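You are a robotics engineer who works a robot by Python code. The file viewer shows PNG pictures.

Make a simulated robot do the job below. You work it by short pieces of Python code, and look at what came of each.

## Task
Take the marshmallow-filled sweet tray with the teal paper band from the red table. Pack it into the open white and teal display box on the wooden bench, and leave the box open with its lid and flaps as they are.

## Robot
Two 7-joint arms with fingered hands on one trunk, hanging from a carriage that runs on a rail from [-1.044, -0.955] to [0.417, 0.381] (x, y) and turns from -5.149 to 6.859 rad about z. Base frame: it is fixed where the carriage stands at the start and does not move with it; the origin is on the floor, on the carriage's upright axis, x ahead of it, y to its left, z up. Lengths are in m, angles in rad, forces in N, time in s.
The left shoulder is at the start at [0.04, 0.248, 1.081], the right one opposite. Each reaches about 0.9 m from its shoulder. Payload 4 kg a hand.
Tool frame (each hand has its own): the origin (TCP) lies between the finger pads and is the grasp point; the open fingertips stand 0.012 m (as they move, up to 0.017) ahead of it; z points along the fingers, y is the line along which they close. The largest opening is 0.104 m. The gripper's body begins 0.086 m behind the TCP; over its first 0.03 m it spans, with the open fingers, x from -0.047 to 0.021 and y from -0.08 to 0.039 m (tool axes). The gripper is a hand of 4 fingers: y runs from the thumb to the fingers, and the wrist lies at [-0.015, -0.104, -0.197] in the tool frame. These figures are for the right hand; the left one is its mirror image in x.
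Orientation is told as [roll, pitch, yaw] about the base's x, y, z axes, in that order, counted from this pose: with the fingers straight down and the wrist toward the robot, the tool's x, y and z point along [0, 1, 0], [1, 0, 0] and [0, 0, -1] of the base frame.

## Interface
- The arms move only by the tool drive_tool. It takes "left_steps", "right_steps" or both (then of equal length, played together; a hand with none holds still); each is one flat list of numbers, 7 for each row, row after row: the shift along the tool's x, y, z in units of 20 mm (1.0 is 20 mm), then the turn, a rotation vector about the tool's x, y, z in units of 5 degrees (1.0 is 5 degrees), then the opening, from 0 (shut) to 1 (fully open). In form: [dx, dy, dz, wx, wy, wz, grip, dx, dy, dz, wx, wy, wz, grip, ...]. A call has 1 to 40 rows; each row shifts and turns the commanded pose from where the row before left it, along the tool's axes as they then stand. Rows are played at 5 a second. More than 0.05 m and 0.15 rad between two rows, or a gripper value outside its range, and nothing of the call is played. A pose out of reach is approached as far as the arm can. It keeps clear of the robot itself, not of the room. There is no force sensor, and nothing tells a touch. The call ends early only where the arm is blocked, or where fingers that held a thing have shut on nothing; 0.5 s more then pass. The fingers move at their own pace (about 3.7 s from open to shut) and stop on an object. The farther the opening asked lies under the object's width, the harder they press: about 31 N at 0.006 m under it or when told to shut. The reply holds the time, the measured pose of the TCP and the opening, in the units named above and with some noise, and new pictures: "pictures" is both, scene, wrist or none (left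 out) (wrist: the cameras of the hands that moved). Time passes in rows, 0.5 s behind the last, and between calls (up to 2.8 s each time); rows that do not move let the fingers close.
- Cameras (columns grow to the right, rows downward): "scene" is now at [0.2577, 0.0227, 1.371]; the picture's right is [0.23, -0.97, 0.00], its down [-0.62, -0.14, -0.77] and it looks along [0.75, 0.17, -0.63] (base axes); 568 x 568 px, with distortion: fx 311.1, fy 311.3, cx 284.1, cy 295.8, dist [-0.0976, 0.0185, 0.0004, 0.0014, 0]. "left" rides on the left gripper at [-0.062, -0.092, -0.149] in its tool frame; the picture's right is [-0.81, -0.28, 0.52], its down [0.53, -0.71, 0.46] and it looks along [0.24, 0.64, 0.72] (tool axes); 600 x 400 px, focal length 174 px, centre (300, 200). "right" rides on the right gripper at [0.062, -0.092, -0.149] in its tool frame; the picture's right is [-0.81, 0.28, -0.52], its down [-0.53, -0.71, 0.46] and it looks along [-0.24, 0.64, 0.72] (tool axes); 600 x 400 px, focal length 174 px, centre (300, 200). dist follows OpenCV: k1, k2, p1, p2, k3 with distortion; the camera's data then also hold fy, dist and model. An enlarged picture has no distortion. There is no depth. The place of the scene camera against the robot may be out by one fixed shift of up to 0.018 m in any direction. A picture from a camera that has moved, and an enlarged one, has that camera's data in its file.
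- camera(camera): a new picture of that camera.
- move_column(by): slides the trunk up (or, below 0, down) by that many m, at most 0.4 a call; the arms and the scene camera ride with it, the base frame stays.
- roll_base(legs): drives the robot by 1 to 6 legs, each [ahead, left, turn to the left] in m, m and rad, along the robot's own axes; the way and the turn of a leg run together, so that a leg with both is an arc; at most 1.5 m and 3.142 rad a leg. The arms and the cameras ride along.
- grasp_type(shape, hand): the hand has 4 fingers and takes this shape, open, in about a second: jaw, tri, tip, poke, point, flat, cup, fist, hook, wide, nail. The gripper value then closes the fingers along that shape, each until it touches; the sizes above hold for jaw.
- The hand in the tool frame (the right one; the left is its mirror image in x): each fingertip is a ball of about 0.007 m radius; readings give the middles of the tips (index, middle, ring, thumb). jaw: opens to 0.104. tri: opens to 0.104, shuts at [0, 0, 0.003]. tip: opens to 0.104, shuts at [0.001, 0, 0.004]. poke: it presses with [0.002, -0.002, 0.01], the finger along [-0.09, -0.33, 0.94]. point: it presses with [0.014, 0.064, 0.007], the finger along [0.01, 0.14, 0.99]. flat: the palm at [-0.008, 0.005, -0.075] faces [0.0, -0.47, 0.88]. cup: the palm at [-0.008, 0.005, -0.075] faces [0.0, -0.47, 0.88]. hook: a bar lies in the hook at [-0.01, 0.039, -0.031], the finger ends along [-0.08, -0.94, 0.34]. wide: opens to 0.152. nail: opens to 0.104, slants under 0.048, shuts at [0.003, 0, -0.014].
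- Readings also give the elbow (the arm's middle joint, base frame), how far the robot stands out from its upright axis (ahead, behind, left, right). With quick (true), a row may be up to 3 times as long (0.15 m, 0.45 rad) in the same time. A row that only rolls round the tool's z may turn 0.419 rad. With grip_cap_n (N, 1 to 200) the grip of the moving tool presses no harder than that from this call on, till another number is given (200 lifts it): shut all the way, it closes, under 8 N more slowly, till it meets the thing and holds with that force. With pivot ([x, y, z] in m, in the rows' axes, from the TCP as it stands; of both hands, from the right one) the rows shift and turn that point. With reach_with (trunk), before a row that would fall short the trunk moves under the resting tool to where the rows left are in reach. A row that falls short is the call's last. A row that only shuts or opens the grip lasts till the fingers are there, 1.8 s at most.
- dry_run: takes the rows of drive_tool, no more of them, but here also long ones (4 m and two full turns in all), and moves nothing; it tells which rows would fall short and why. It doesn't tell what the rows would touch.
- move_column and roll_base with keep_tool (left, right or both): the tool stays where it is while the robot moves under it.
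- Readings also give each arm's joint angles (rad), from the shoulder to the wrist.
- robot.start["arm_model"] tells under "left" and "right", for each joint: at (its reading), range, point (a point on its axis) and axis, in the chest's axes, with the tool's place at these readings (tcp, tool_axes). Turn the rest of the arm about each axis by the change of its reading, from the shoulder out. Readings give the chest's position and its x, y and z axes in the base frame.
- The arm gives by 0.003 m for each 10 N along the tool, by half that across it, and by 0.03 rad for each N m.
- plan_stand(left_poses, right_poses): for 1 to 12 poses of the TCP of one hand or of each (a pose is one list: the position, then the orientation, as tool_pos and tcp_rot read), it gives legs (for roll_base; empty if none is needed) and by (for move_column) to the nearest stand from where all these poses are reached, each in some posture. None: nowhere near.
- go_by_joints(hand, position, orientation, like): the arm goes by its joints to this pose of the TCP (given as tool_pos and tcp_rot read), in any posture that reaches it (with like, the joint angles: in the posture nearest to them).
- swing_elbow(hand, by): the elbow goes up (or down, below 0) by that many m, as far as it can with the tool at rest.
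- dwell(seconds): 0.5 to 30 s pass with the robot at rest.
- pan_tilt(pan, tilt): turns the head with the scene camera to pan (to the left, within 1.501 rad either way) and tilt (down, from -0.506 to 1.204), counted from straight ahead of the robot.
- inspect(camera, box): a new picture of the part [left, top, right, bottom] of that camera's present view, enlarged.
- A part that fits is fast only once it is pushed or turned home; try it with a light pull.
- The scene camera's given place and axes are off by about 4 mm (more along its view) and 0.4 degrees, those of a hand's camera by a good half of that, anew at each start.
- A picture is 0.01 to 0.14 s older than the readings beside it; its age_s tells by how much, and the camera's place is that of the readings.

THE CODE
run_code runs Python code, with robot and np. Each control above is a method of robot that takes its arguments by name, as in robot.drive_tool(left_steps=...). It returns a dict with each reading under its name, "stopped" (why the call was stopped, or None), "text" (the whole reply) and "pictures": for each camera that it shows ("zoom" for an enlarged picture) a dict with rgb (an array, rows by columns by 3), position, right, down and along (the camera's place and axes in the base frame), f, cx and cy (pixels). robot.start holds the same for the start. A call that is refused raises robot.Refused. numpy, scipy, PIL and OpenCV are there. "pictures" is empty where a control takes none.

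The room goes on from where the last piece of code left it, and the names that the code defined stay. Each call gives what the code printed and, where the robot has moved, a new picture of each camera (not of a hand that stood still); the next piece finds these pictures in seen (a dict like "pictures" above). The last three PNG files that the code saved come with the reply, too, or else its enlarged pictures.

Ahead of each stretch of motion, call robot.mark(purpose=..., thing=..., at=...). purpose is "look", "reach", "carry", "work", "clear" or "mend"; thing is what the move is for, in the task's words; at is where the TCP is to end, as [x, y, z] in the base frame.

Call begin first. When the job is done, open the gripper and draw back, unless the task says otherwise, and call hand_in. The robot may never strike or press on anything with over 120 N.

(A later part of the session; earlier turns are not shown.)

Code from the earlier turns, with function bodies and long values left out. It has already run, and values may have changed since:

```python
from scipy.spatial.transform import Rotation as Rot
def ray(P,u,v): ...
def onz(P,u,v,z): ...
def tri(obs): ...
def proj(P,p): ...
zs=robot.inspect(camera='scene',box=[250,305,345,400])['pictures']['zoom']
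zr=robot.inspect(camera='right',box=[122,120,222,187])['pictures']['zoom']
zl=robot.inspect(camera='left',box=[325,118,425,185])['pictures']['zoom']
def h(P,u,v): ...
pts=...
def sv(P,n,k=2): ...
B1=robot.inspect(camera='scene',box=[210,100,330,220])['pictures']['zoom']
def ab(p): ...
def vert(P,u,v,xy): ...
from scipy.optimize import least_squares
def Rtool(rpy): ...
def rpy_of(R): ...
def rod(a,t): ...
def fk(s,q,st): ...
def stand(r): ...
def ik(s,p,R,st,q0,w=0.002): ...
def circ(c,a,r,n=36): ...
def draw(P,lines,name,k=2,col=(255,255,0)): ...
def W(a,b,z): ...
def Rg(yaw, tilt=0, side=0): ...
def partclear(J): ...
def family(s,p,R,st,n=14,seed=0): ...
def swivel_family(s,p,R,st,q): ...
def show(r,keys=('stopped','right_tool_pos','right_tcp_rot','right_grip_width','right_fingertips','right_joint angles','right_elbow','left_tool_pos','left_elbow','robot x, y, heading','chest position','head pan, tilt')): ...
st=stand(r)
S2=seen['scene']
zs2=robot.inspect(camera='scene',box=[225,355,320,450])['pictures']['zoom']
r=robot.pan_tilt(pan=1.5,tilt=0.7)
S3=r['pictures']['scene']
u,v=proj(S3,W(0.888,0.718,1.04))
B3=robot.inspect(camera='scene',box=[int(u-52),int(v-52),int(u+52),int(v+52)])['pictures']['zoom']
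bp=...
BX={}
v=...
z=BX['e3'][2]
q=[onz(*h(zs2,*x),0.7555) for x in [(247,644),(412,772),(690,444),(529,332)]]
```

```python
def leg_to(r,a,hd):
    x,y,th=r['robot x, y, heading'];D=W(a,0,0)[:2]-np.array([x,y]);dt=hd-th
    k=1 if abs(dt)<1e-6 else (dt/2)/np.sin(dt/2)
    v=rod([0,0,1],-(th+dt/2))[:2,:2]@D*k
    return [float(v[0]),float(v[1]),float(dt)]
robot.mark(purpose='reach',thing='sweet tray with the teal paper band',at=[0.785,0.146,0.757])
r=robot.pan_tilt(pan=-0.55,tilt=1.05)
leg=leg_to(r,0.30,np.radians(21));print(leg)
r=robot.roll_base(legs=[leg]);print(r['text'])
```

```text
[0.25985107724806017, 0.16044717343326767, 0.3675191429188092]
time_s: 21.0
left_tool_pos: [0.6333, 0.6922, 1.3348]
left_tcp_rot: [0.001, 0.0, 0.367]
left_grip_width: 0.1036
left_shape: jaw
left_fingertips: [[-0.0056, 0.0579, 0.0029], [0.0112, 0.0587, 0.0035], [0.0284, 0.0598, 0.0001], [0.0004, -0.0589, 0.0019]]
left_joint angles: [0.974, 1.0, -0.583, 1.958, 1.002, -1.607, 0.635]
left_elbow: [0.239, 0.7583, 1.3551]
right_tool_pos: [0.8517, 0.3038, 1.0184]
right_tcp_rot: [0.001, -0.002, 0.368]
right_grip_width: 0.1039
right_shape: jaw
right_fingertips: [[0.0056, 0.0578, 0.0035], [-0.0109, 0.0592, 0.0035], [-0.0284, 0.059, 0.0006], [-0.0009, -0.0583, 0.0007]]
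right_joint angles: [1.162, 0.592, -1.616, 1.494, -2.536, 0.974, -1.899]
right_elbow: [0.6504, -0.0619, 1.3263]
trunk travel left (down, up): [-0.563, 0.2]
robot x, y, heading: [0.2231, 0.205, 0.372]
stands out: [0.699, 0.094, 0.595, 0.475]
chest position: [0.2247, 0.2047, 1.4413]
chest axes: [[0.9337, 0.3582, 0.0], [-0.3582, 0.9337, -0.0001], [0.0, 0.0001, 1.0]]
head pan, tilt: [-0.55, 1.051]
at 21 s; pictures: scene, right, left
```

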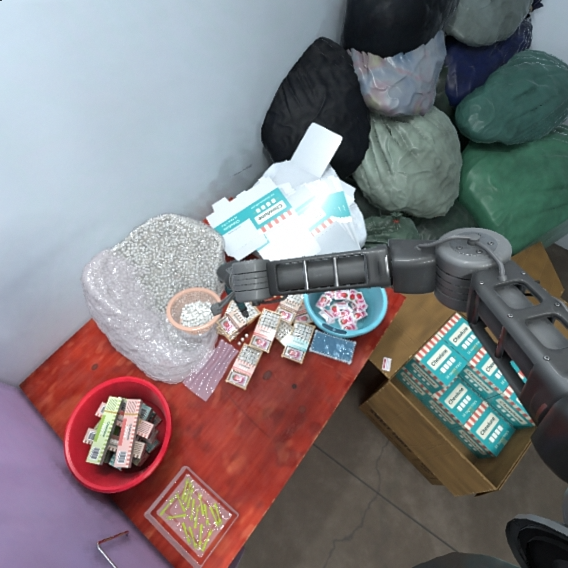

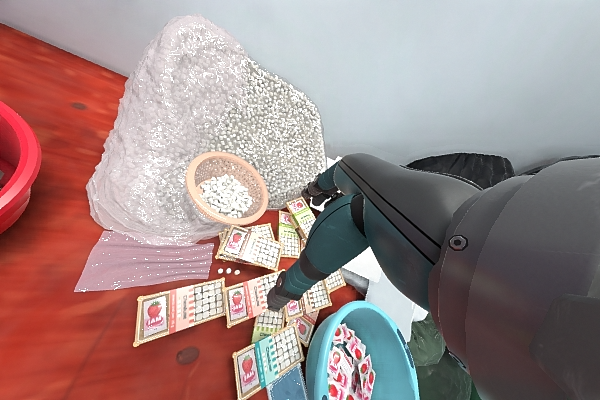

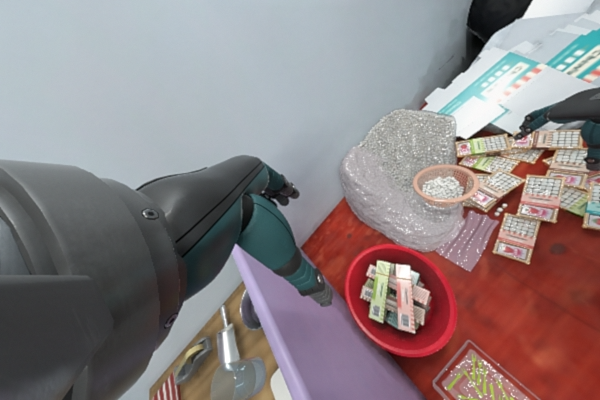

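```python
S4=seen['scene'];R4=seen['right']
def pose(r,s='right'): return np.array(r[s+'_tool_pos']),Rtool(r[s+'_tcp_rot'])
def rows_of(p0,R0_,way):
    out=[];p,R=p0,R0_
    for pn,Rn,g in way:
        out+=list(R.T@(pn-p)/0.02)+list(np.degrees(Rot.from_matrix(R.T@Rn).as_rotvec())/5)+[g];p,R=pn,Rn
    return [float(x) for x in out]
def bez(C,t):
    C=[np.array(c,float) for c in C]
    while len(C)>1: C=[(1-t)*a+t*b for a,b in zip(C[:-1],C[1:])]
    return C[0]
def slerp(Ra,Rb,t): return Ra@Rot.from_rotvec(t*Rot.from_matrix(Ra.T@Rb).as_rotvec()).as_matrix()
def ease(t): return 0.3*t+0.7*t*t*(3-2*t)
def path(C,Ra,Rb,ga,gb,n): return [(bez(C,ease(i/n)),slerp(Ra,Rb,ease(i/n)),ga+(gb-ga)*min(1,1.5*i/n)) for i in range(1,n+1)]
def zoom_at(cam,P,p,w):
    u,v=proj(P,p);Wd,H=(568,568) if cam=='scene' else (600,400);hh=w*H/Wd
    l=min(max(u-w/2,0),Wd-w);t=min(max(v-hh/2,0),H-hh)
    return robot.inspect(camera=cam,box=[int(l),int(t),int(l+w),int(t+hh)])['pictures']['zoom']
rim=np.array([onz(*h(zs2,*x),0.846) for x in [(672,0),(618,200),(640,350),(700,450),(800,525),(950,585),(1130,612)]]+[onz(S2,355,375,0.846),onz(S4,387,295,.846),onz(S4,350,336,.846)])
o=least_squares(lambda c:np.linalg.norm(rim[:,:2]-c[:2],axis=1)-c[2],[0.87,-0.04,0.135]);bowl=o.x;print(bowl,o.fun)
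hax=np.array([0,0.6017,0.7987]);WR=np.array([-0.015,-0.104,-0.197])
HP=np.vstack([circ(WR+hax*d,hax,0.034) for d in (0.03,0.045,0.06,0.07,0.08)]+[circ(WR+hax*d,hax,0.03) for d in (0.1,0.12)]+
 [circ(np.array([0,y,z]),np.array([0,0,1.]),rr) for y,z,rr in ((-0.05,0,.008),(-0.047,-0.025,.011),(-0.04,-0.05,.012),(-0.033,-0.075,.017),(-0.03,-0.095,.017))]+
 [np.array([[0.064+i*.014,-0.097+j*.014,-0.155+k*.014] for i in(-1,1) for j in(-1,1) for k in(-1,1)])])
def bowlclear(p,R):
    q=p+HP@R.T;rad=np.linalg.norm(q[:,:2]-bowl[:2],axis=1)
    return (np.hypot(rad-(bowl[2]-0.008),q[:,2]-0.846)-0.009).min()
Ct=np.array([0.8035,0.135,0.7555]);yawG=np.radians(58.6)
U=np.array([np.sin(yawG),-np.cos(yawG),0]);V=np.array([np.cos(yawG),np.sin(yawG),0])
for u in (-0.01,-0.02,-0.025,-0.03):
    print(u,[round(bowlclear(Ct+U*u+[0,0,dz],Rg(yawG)),4) for dz in (0,0.02,0.05,0.08,0.1)])
p0,Ra=pose(r);Hov=Ct-0.022*U+[0,0,0.045]
way=path([p0,Hov+0.03*V+[0,0,0.11],Hov],Ra,Rg(yawG),1,0.85,14)
print([round(bowlclear(p,R),3) for p,R,g in way])
rows=rows_of(p0,Ra,way)
print(robot.dry_run(right_steps=rows)['text'])
print(robot.dry_run(right_steps=rows+[0,0,2.3,0,0,0,0.85])['text'])
q=np.array(r['right_joint angles']);st=stand(r)
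for p,R,g in way[1::2]:
    q,e=ik('right',p,R,st,q);print(np.round(q,2),round(e,4))
```

```text
[ 0.8845 -0.033   0.1335] [-0.0001 -0.003   0.0017  0.0038  0.0017 -0.0004  0.0015  0.0011 -0.0006
 -0.0058]
-0.01 [np.float64(0.0037), np.float64(0.0144), np.float64(0.0322), np.float64(0.0324), np.float64(0.033)]
-0.02 [np.float64(0.0128), np.float64(0.0211), np.float64(0.0414), np.float64(0.0414), np.float64(0.0423)]
-0.025 [np.float64(0.0174), np.float64(0.0248), np.float64(0.046), np.float64(0.046), np.float64(0.0471)]
-0.03 [np.float64(0.0219), np.float64(0.0288), np.float64(0.0496), np.float64(0.0507), np.float64(0.0518)]
[np.float64(0.241), np.float64(0.224), np.float64(0.203), np.float64(0.18), np.float64(0.155), np.float64(0.13), np.float64(0.106), np.float64(0.085), np.float64(0.069), np.float64(0.058), np.float64(0.051), np.float64(0.046), np.float64(0.045), np.float64(0.041)]
every row is in reach
right fingertips at the last pose, as now bent (base frame): [[0.81, 0.199, 0.797], [0.825, 0.19, 0.796], [0.84, 0.182, 0.8], [0.754, 0.096, 0.798]]
every row is in reach
right fingertips at the last pose, as now bent (base frame): [[0.81, 0.198, 0.751], [0.825, 0.19, 0.75], [0.84, 0.182, 0.754], [0.754, 0.096, 0.752]]
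[ 1.13  0.66 -1.64  1.54 -2.57  0.91 -1.92] 0.0
[ 1.09  0.74 -1.68  1.58 -2.61  0.78 -1.97] 0.0
[ 1.04  0.81 -1.73  1.57 -2.65  0.61 -2.04] 0.0
[ 1.    0.83 -1.79  1.5  -2.68  0.43 -2.12] 0.0
[ 0.98  0.81 -1.86  1.39 -2.69  0.25 -2.19] 0.0
[ 0.96  0.76 -1.94  1.27 -2.7   0.11 -2.22] 0.0
[ 0.96  0.72 -1.98  1.19 -2.7   0.03 -2.23] 0.0
at 21 s; pictures: scene
```

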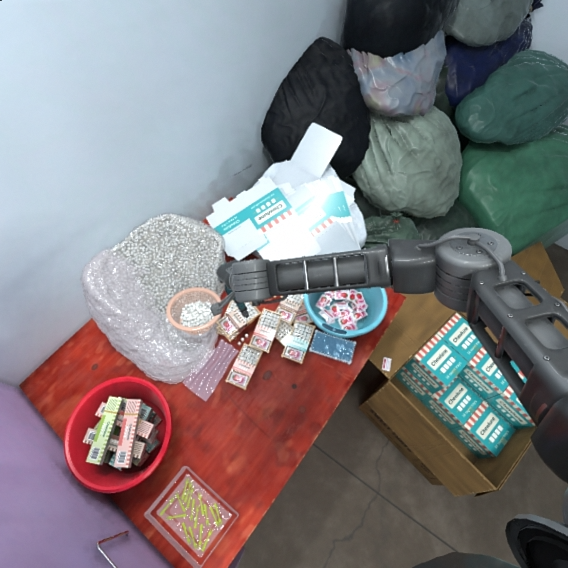

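```python
zs4=zoom_at('scene',S4,Ct,95)
robot.mark(purpose='reach',thing='sweet tray with the teal paper band',at=[float(x) for x in Ct-0.022*U])
r=robot.drive_tool(right_steps=rows,pictures='both');show(r)
zr5=zoom_at('right',r['pictures']['right'],Ct-0.02*U,210)
zs5=zoom_at('scene',r['pictures']['scene'],Ct+[0,0,0.03],110)
sv(zr5,'a');sv(zs5,'b');sv(zs4,'c')
```

```text
stopped None
right_tool_pos [0.7866, 0.1469, 0.8012]
right_tcp_rot [0.0, 0.003, 1.021]
right_grip_width 0.0893
right_fingertips [[0.0062, 0.0509, 0.0038], [-0.011, 0.0523, 0.0045], [-0.0273, 0.052, -0.0002], [-0.0007, -0.0519, 0.0026]]
right_joint angles [0.962, 0.719, -1.986, 1.185, -2.499, 0.026, -2.426]
right_elbow [0.6143, -0.1184, 1.2801]
left_tool_pos [0.6335, 0.6926, 1.3348]
left_elbow [0.239, 0.7583, 1.3551]
robot x, y, heading [0.2234, 0.2053, 0.372]
chest position [0.225, 0.205, 1.4411]
head pan, tilt [-0.55, 1.051]
at 24 s; pictures: scene, right, a.png, b.png, c.png
```

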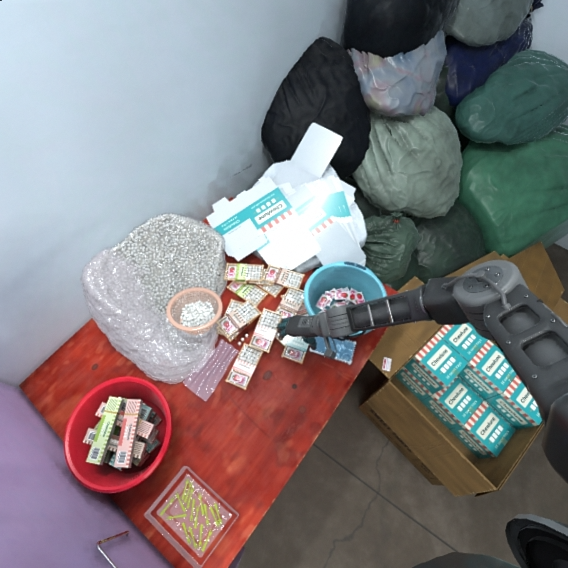

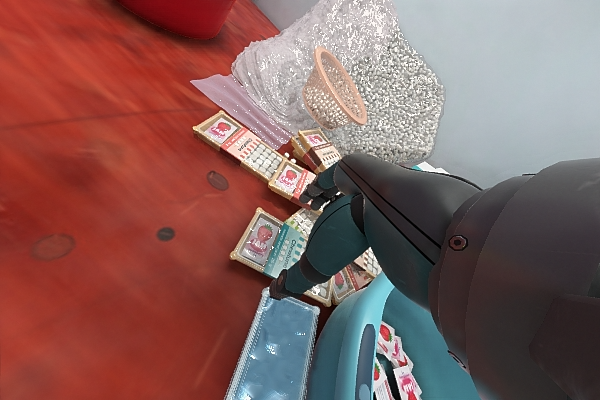

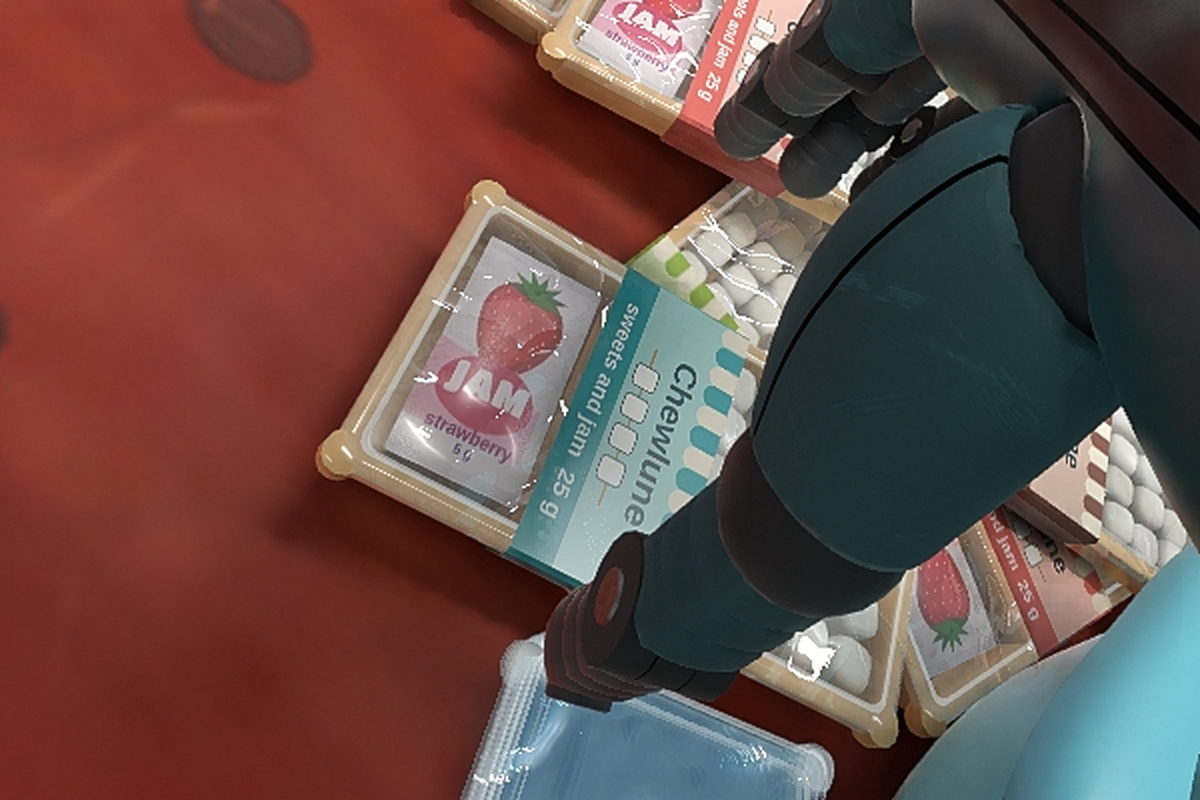

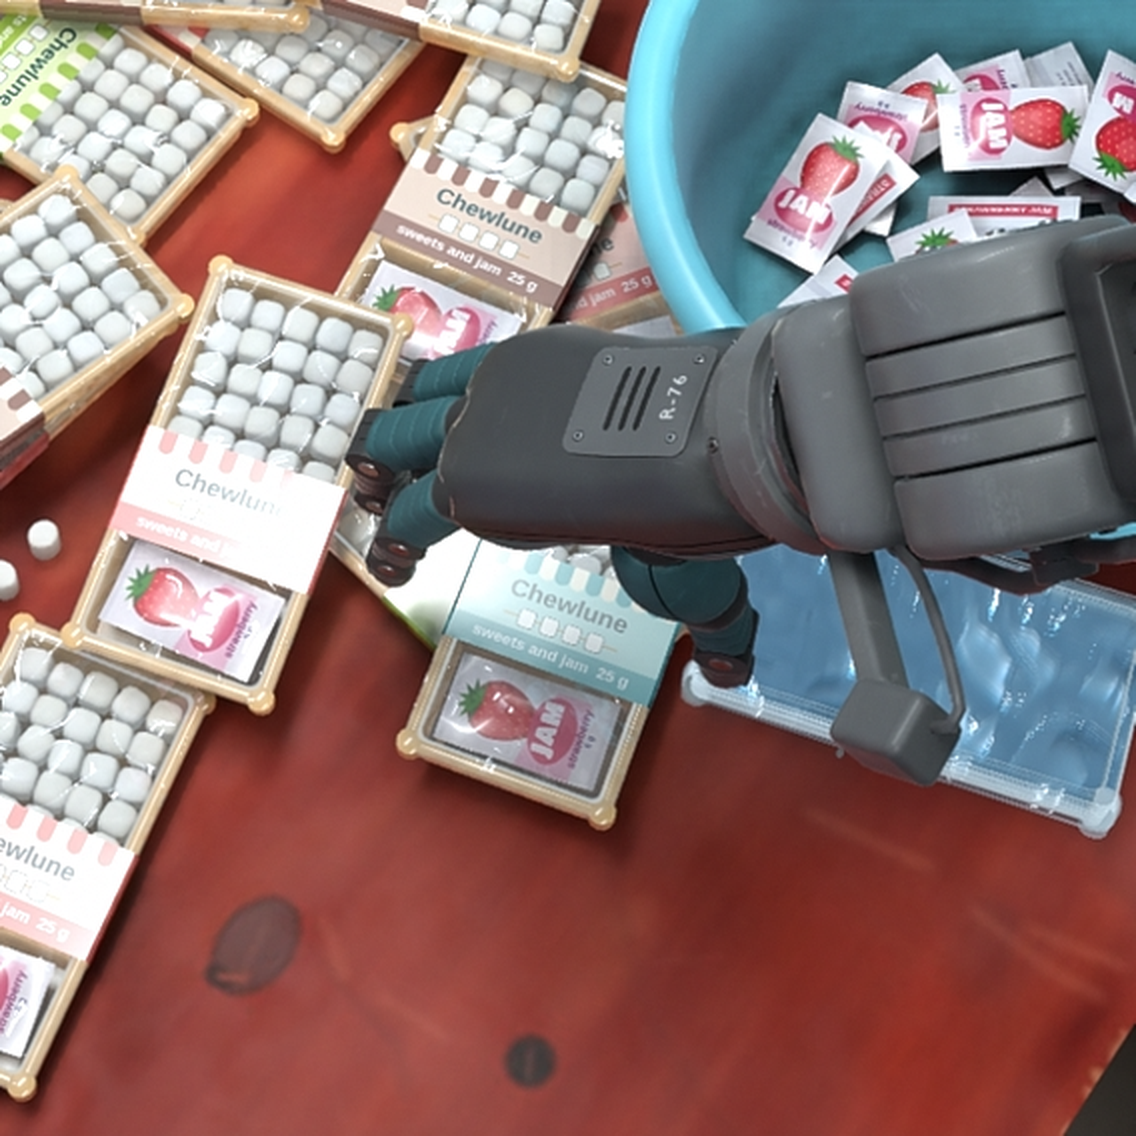

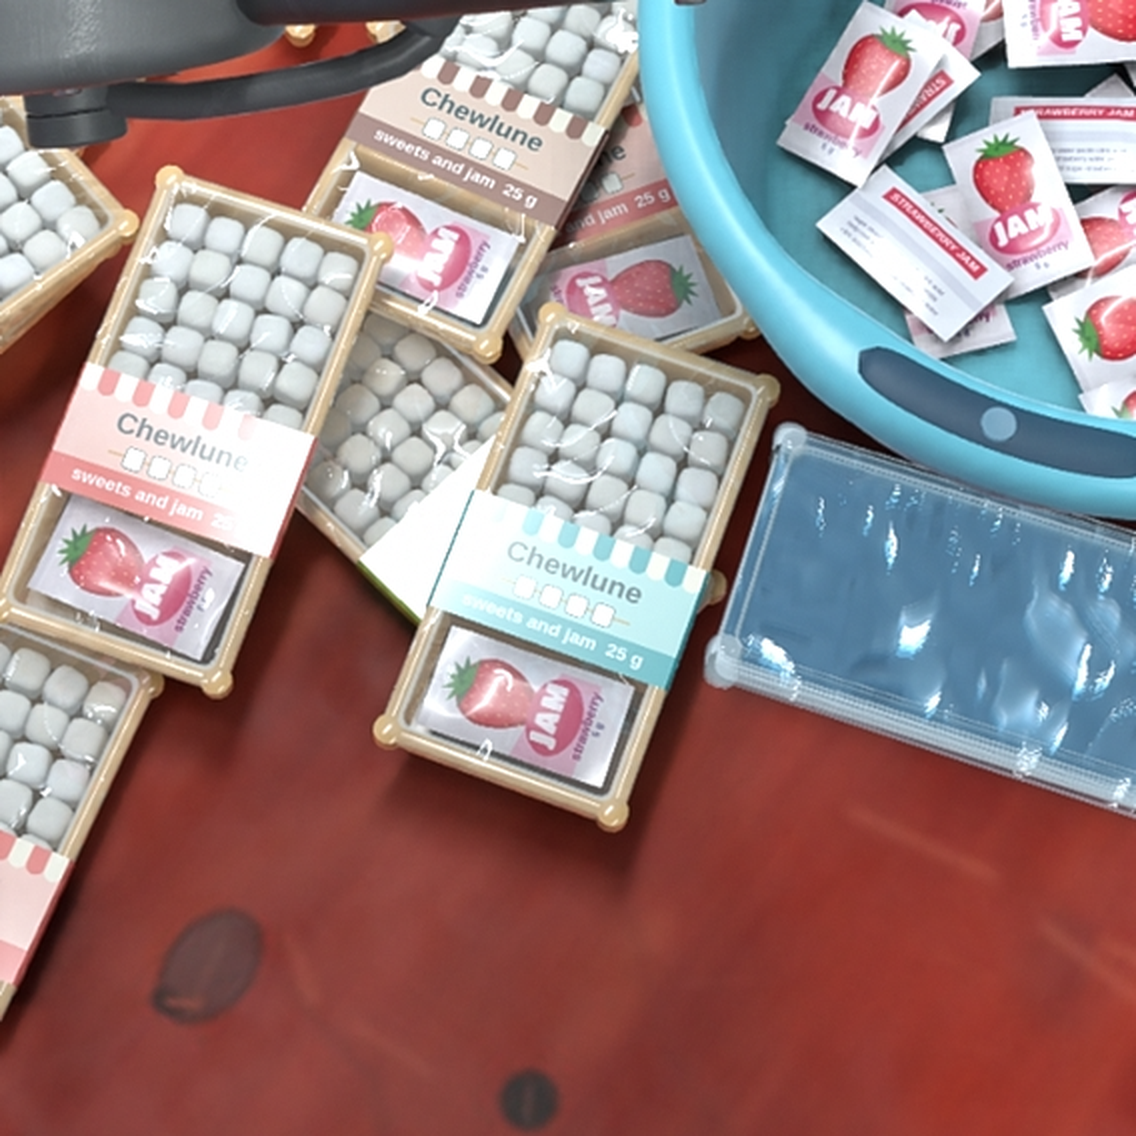

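```python
w5={'NL':(487,193),'NR':(335,458),'FR':(877,731),'bandNL':(626,266),'bandNR':(508,551),'lid2':(522,660),'lid1':(815,767)}
s4={'NL':(389,727),'NR':(614,812),'FR':(766,387),'FL':(551,316),'bandNL':(428,603),'bandNR':(668,690),'lid1':(789,435),'lid2':(724,648)}
p5,Rr5=pose(r)
def uvz(p): return np.array([(p-Ct)@U,(p-Ct)@V,p[2]])
for k in w5:
    obs=[h(P,*x) for P,x in zip((zs,zr,zl),pts[k]) if x]+[h(zr5,*w5[k]),h(zs4,*s4[k])]
    p,e=tri(obs)
    pw=tri([h(zr,*pts[k][1]),h(zr5,*w5[k])]) if pts[k][1] else None
    pl=tri([h(zl,*pts[k][2]),h(zr5,*w5[k])])
    print(k,uvz(p),e,'| wrist plane',uvz(onz(*h(zr5,*w5[k]),p[2])),'| rr',pw and uvz(pw[0]),'| lr',uvz(pl[0]))
TM={'NL':(-0.065,0.0317,0),'NR':(-0.065,-0.0317,0),'FR':(0.065,-0.0317,0),'FL':(0.065,0.0317,0),'bandNL':(-0.0287,0.0341,0.0005),'bandNR':(-0.0287,-0.0341,0.0005)}
def f(x): 
    return np.concatenate([proj(zr5,x[:3]+rod([0,0,1],x[3]-np.pi/2)@np.array(TM[k]))-np.array(h(zr5,*w5[k])[1:]) for k in w5 if k in TM])
o=least_squares(f,np.r_[Ct,yawG]);print(uvz(o.x[:3]),np.degrees(o.x[3]),o.fun)
print('tcp',uvz(p5))
L=[]
for t in r['right_fingertips']:
    c=p5+Rr5@np.array(t);L.append(circ(c,(c-zr5['position'])/np.linalg.norm(c-zr5['position']),0.007))
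draw(zr5,L,'a')
```

```text
NL [-0.0632  0.031   0.755 ] [0.0018 0.0022 0.0025 0.0012 0.0029] | wrist plane [-0.064  0.03   0.755] | rr [-0.0657  0.0229  0.7668] | lr [-0.0639  0.0315  0.7521]
NR [-0.0636 -0.0326  0.7552] [0.0015 0.0023 0.0021 0.0018 0.0027] | wrist plane [-0.0642 -0.0345  0.7552] | rr [-0.0656 -0.037   0.7645] | lr [-0.0636 -0.0325  0.7514]
FR [ 0.0718 -0.0312  0.7477] [0.0022 0.0009 0.0023 0.0011] | wrist plane [ 0.0692 -0.0326  0.7477] | rr None | lr [ 0.0681 -0.0326  0.7497]
bandNL [-0.0263  0.0336  0.7549] [0.0023 0.0023 0.0021 0.0015 0.0025] | wrist plane [-0.0276  0.0324  0.7549] | rr [-0.0311  0.0242  0.7683] | lr [-0.027   0.0338  0.7526]
bandNR [-0.0268 -0.0348  0.7555] [0.0021 0.0025 0.0019 0.0008 0.0025] | wrist plane [-0.0273 -0.0355  0.7555] | rr [-0.0296 -0.0374  0.7618] | lr [-0.0262 -0.0344  0.7519]
lid2 [-0.0075 -0.046   0.7437] [0.0024 0.0011 0.0014 0.0057 0.0044] | wrist plane [-0.0128 -0.0489  0.7437] | rr [-0.0121 -0.0496  0.7498] | lr [-0.0138 -0.0477  0.7482]
lid1 [ 0.0613 -0.0418  0.741 ] [0.0025 0.003  0.0023 0.0017 0.0028] | wrist plane [ 0.0597 -0.043   0.741 ] | rr [ 0.0561 -0.044   0.7473] | lr [ 0.0624 -0.0421  0.737 ]
[ 0.0011 -0.0017  0.7535] 58.40619590076279 [-0.4283  1.3819  1.2686 -1.8827  2.2086 -0.4725 -0.4838  0.7768 -2.5159
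  0.5677]
tcp [-0.0206  0.0014  0.8012]
at 24 s; pictures: a.png
```

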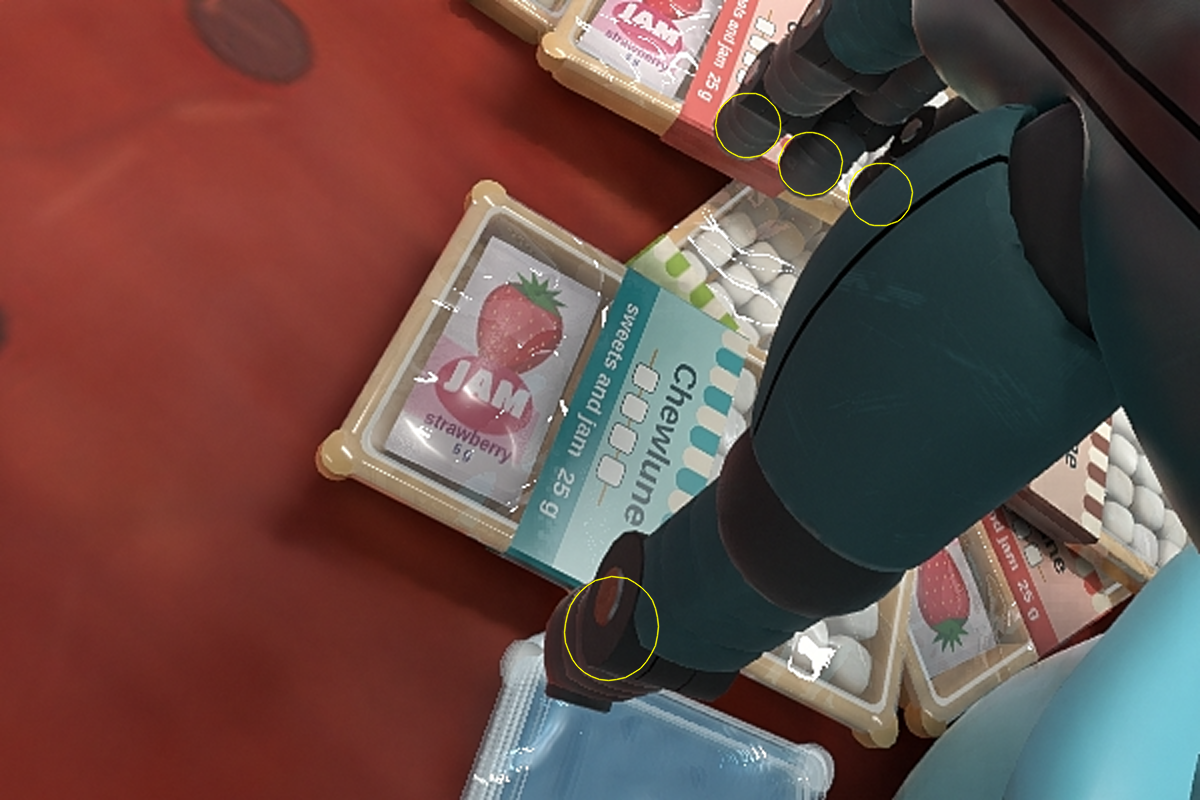

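```python
Gp=Ct-0.0245*U-0.001*V;Gp[2]=0.7528
p0,Ra=pose(r)
way=path([p0,Gp+[0,0,0.02],Gp],Ra,Rg(np.radians(58.5)),0.85,0.8,7)
robot.mark(purpose='reach',thing='sweet tray with the teal paper band',at=[float(x) for x in Gp])
r=robot.drive_tool(right_steps=rows_of(p0,Ra,way),pictures='both',grip_cap_n=9);show(r)
print(uvz(pose(r)[0]))
zr6=zoom_at('right',r['pictures']['right'],Ct-0.02*U,210)
zs6=zoom_at('scene',r['pictures']['scene'],Ct+[0,0,0.03],100)
sv(zr6,'a');sv(zs6,'b')
```

```text
stopped None
right_tool_pos [0.7807, 0.1473, 0.7525]
right_tcp_rot [0.0, 0.003, 1.021]
right_grip_width 0.0844
right_fingertips [[0.0063, 0.049, 0.0044], [-0.0109, 0.0492, 0.0033], [-0.0268, 0.0499, 0.0007], [0.0003, -0.0496, 0.0024]]
right_joint angles [0.857, 0.592, -1.979, 0.949, -2.501, -0.077, -2.419]
right_elbow [0.602, -0.0853, 1.2441]
left_tool_pos [0.6335, 0.6927, 1.3348]
left_elbow [0.239, 0.7583, 1.3551]
robot x, y, heading [0.2234, 0.2053, 0.372]
chest position [0.225, 0.2051, 1.4411]
head pan, tilt [-0.55, 1.051]
[-0.0259 -0.0014  0.7525]
at 26 s; pictures: scene, right, a.png, b.png
```

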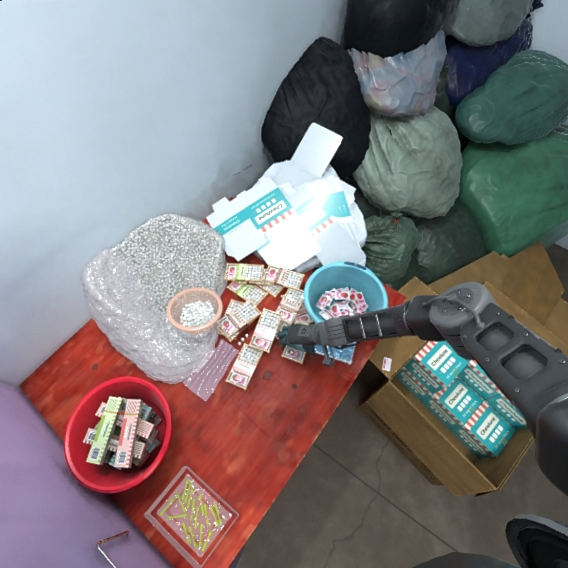

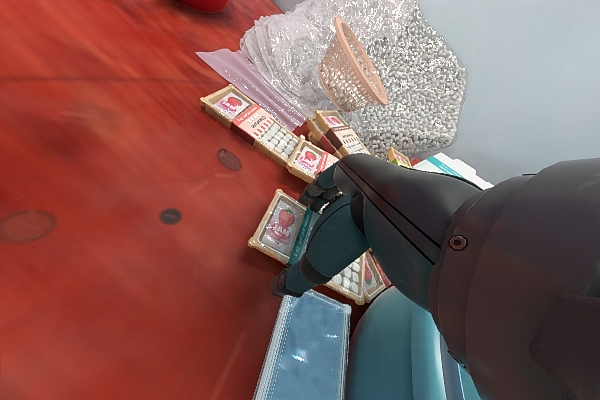

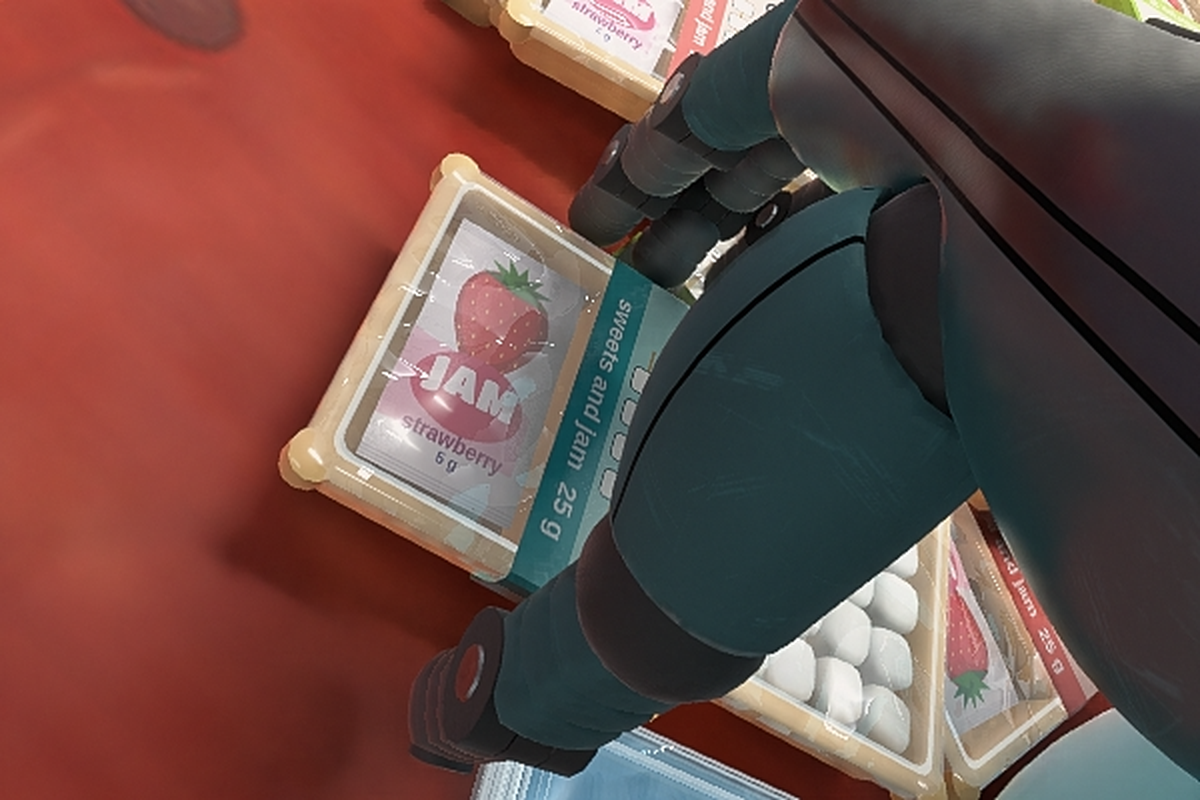

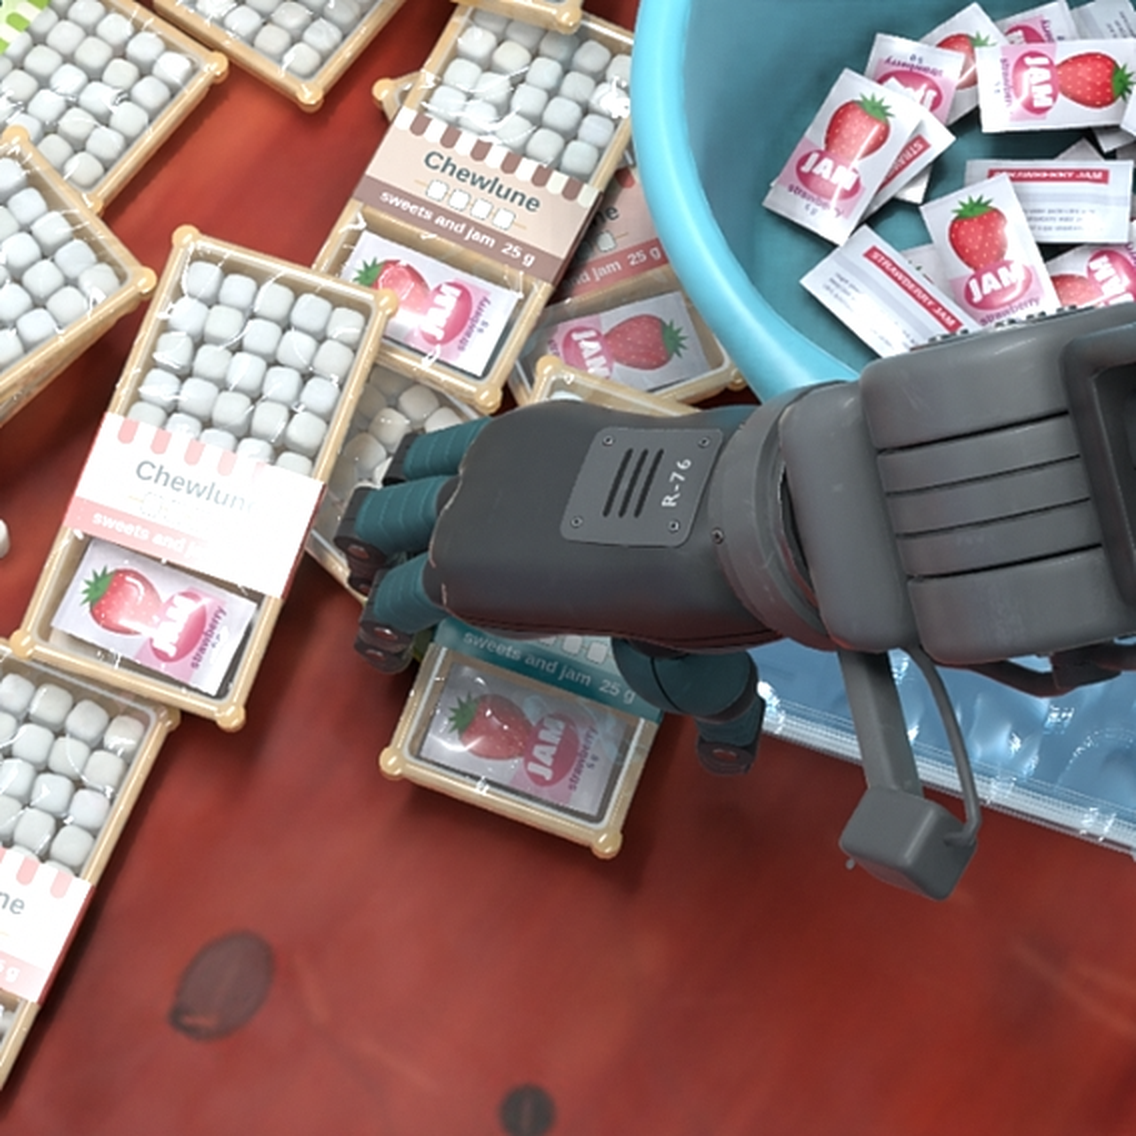

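```python
w6={'NL':(459,167),'NR':(312,457),'bandNL':(617,259),'bandNR':(507,577)}
def f(x): 
    return np.concatenate([proj(zr6,x[:3]+rod([0,0,1],x[3]-np.pi/2)@np.array(TM[k]))-np.array(h(zr6,*w6[k])[1:]) for k in w6])
o=least_squares(f,np.r_[Ct,yawG]);print(uvz(o.x[:3]),np.degrees(o.x[3]),o.fun)
if abs(o.x[2]-0.755)<0.003:
    r=robot.drive_tool(right_steps=[0,0,0,0,0,0,0],grip_cap_n=9,pictures='both');show(r)
    zr7=zoom_at('right',r['pictures']['right'],Ct-0.02*U,210)
    zs7=zoom_at('scene',r['pictures']['scene'],Ct+[0,0,0.03],100)
    sv(zr7,'a');sv(zs7,'b')
```

```text
[ 0.0015 -0.003   0.7554] 58.55732092167925 [ 0.4654  0.7983 -0.2771 -0.3742 -0.3754 -0.856   0.2005  0.4038]
stopped None
right_tool_pos [0.7807, 0.1472, 0.7526]
right_tcp_rot [0.0, 0.003, 1.021]
right_grip_width 0.0657
right_fingertips [[0.0057, 0.0371, 0.004], [-0.0111, 0.0376, 0.0036], [-0.0275, 0.0386, -0.0004], [0.0016, -0.042, 0.0032]]
right_joint angles [0.857, 0.592, -1.979, 0.951, -2.501, -0.077, -2.419]
right_elbow [0.6017, -0.0874, 1.2463]
left_tool_pos [0.633, 0.6933, 1.3341]
left_elbow [0.239, 0.7583, 1.3551]
robot x, y, heading [0.2234, 0.2053, 0.372]
chest position [0.225, 0.2051, 1.4411]
head pan, tilt [-0.55, 1.051]
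at 28 s; pictures: scene, right, a.png, b.png
```

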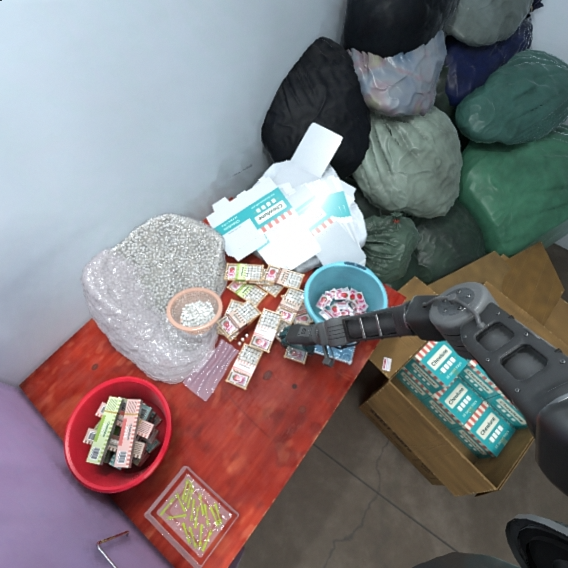

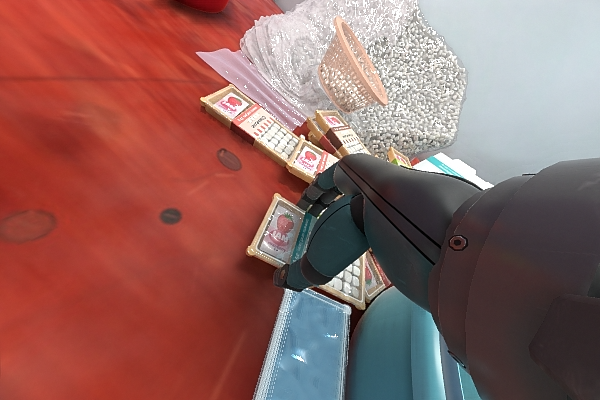

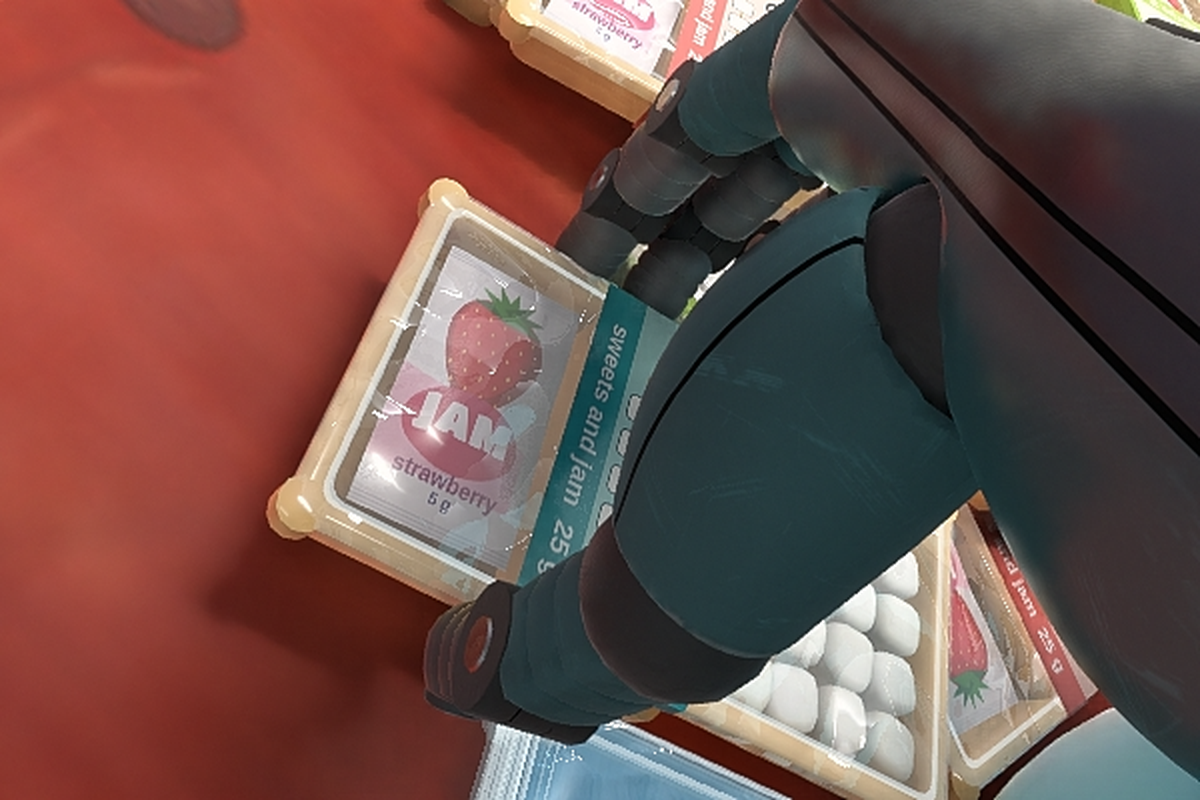

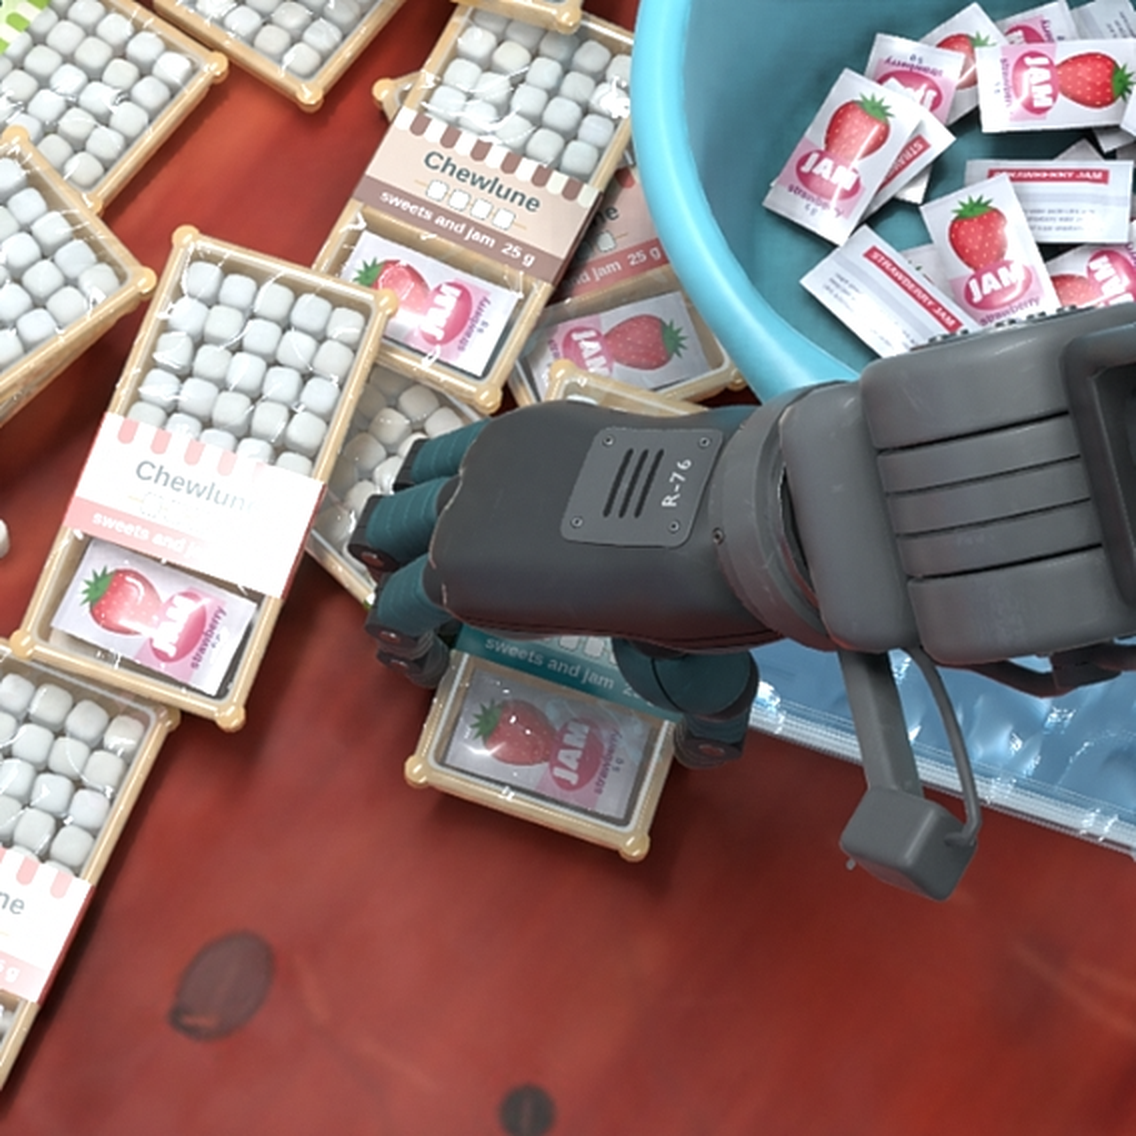

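```python
p0,Ra=pose(r)
L1=p0-0.04*U+0.012*V+[0,0,0.06]
way=path([p0,p0+[0,0,0.025],L1-[0,0,0.025],L1],Ra,Ra,0,0,8)
robot.mark(purpose='carry',thing='sweet tray with the teal paper band',at=[float(x) for x in W(0.86,0.71,0.925)])
r=robot.drive_tool(right_steps=rows_of(p0,Ra,way),pictures='both');show(r)
p,R=pose(r)
zr8=zoom_at('right',r['pictures']['right'],p+R@[-0.015,-0.008,0],216)
zs8=zoom_at('scene',r['pictures']['scene'],p+[0,0,0.03],120)
Lp=robot.camera(camera='left')['pictures']['left']
zl8=zoom_at('left',Lp,p+R@[0,-0.03,-0.09],110)
sv(zr8,'a');sv(zs8,'b');sv(zl8,'c')
```

```text
stopped None
right_tool_pos [0.7525, 0.1765, 0.8117]
right_tcp_rot [0.0, 0.003, 1.021]
right_grip_width 0.0657
right_fingertips [[0.0057, 0.0371, 0.004], [-0.0111, 0.0376, 0.0036], [-0.0275, 0.0386, -0.0004], [0.0016, -0.042, 0.0032]]
right_joint angles [0.827, 0.763, -1.758, 1.333, -2.601, 0.195, -2.471]
right_elbow [0.5942, -0.1324, 1.2632]
left_tool_pos [0.633, 0.6932, 1.3341]
left_elbow [0.239, 0.7583, 1.3551]
robot x, y, heading [0.2234, 0.2053, 0.372]
chest position [0.225, 0.2051, 1.441]
head pan, tilt [-0.55, 1.051]
at 30 s; pictures: scene, right, a.png, b.png, c.png
```

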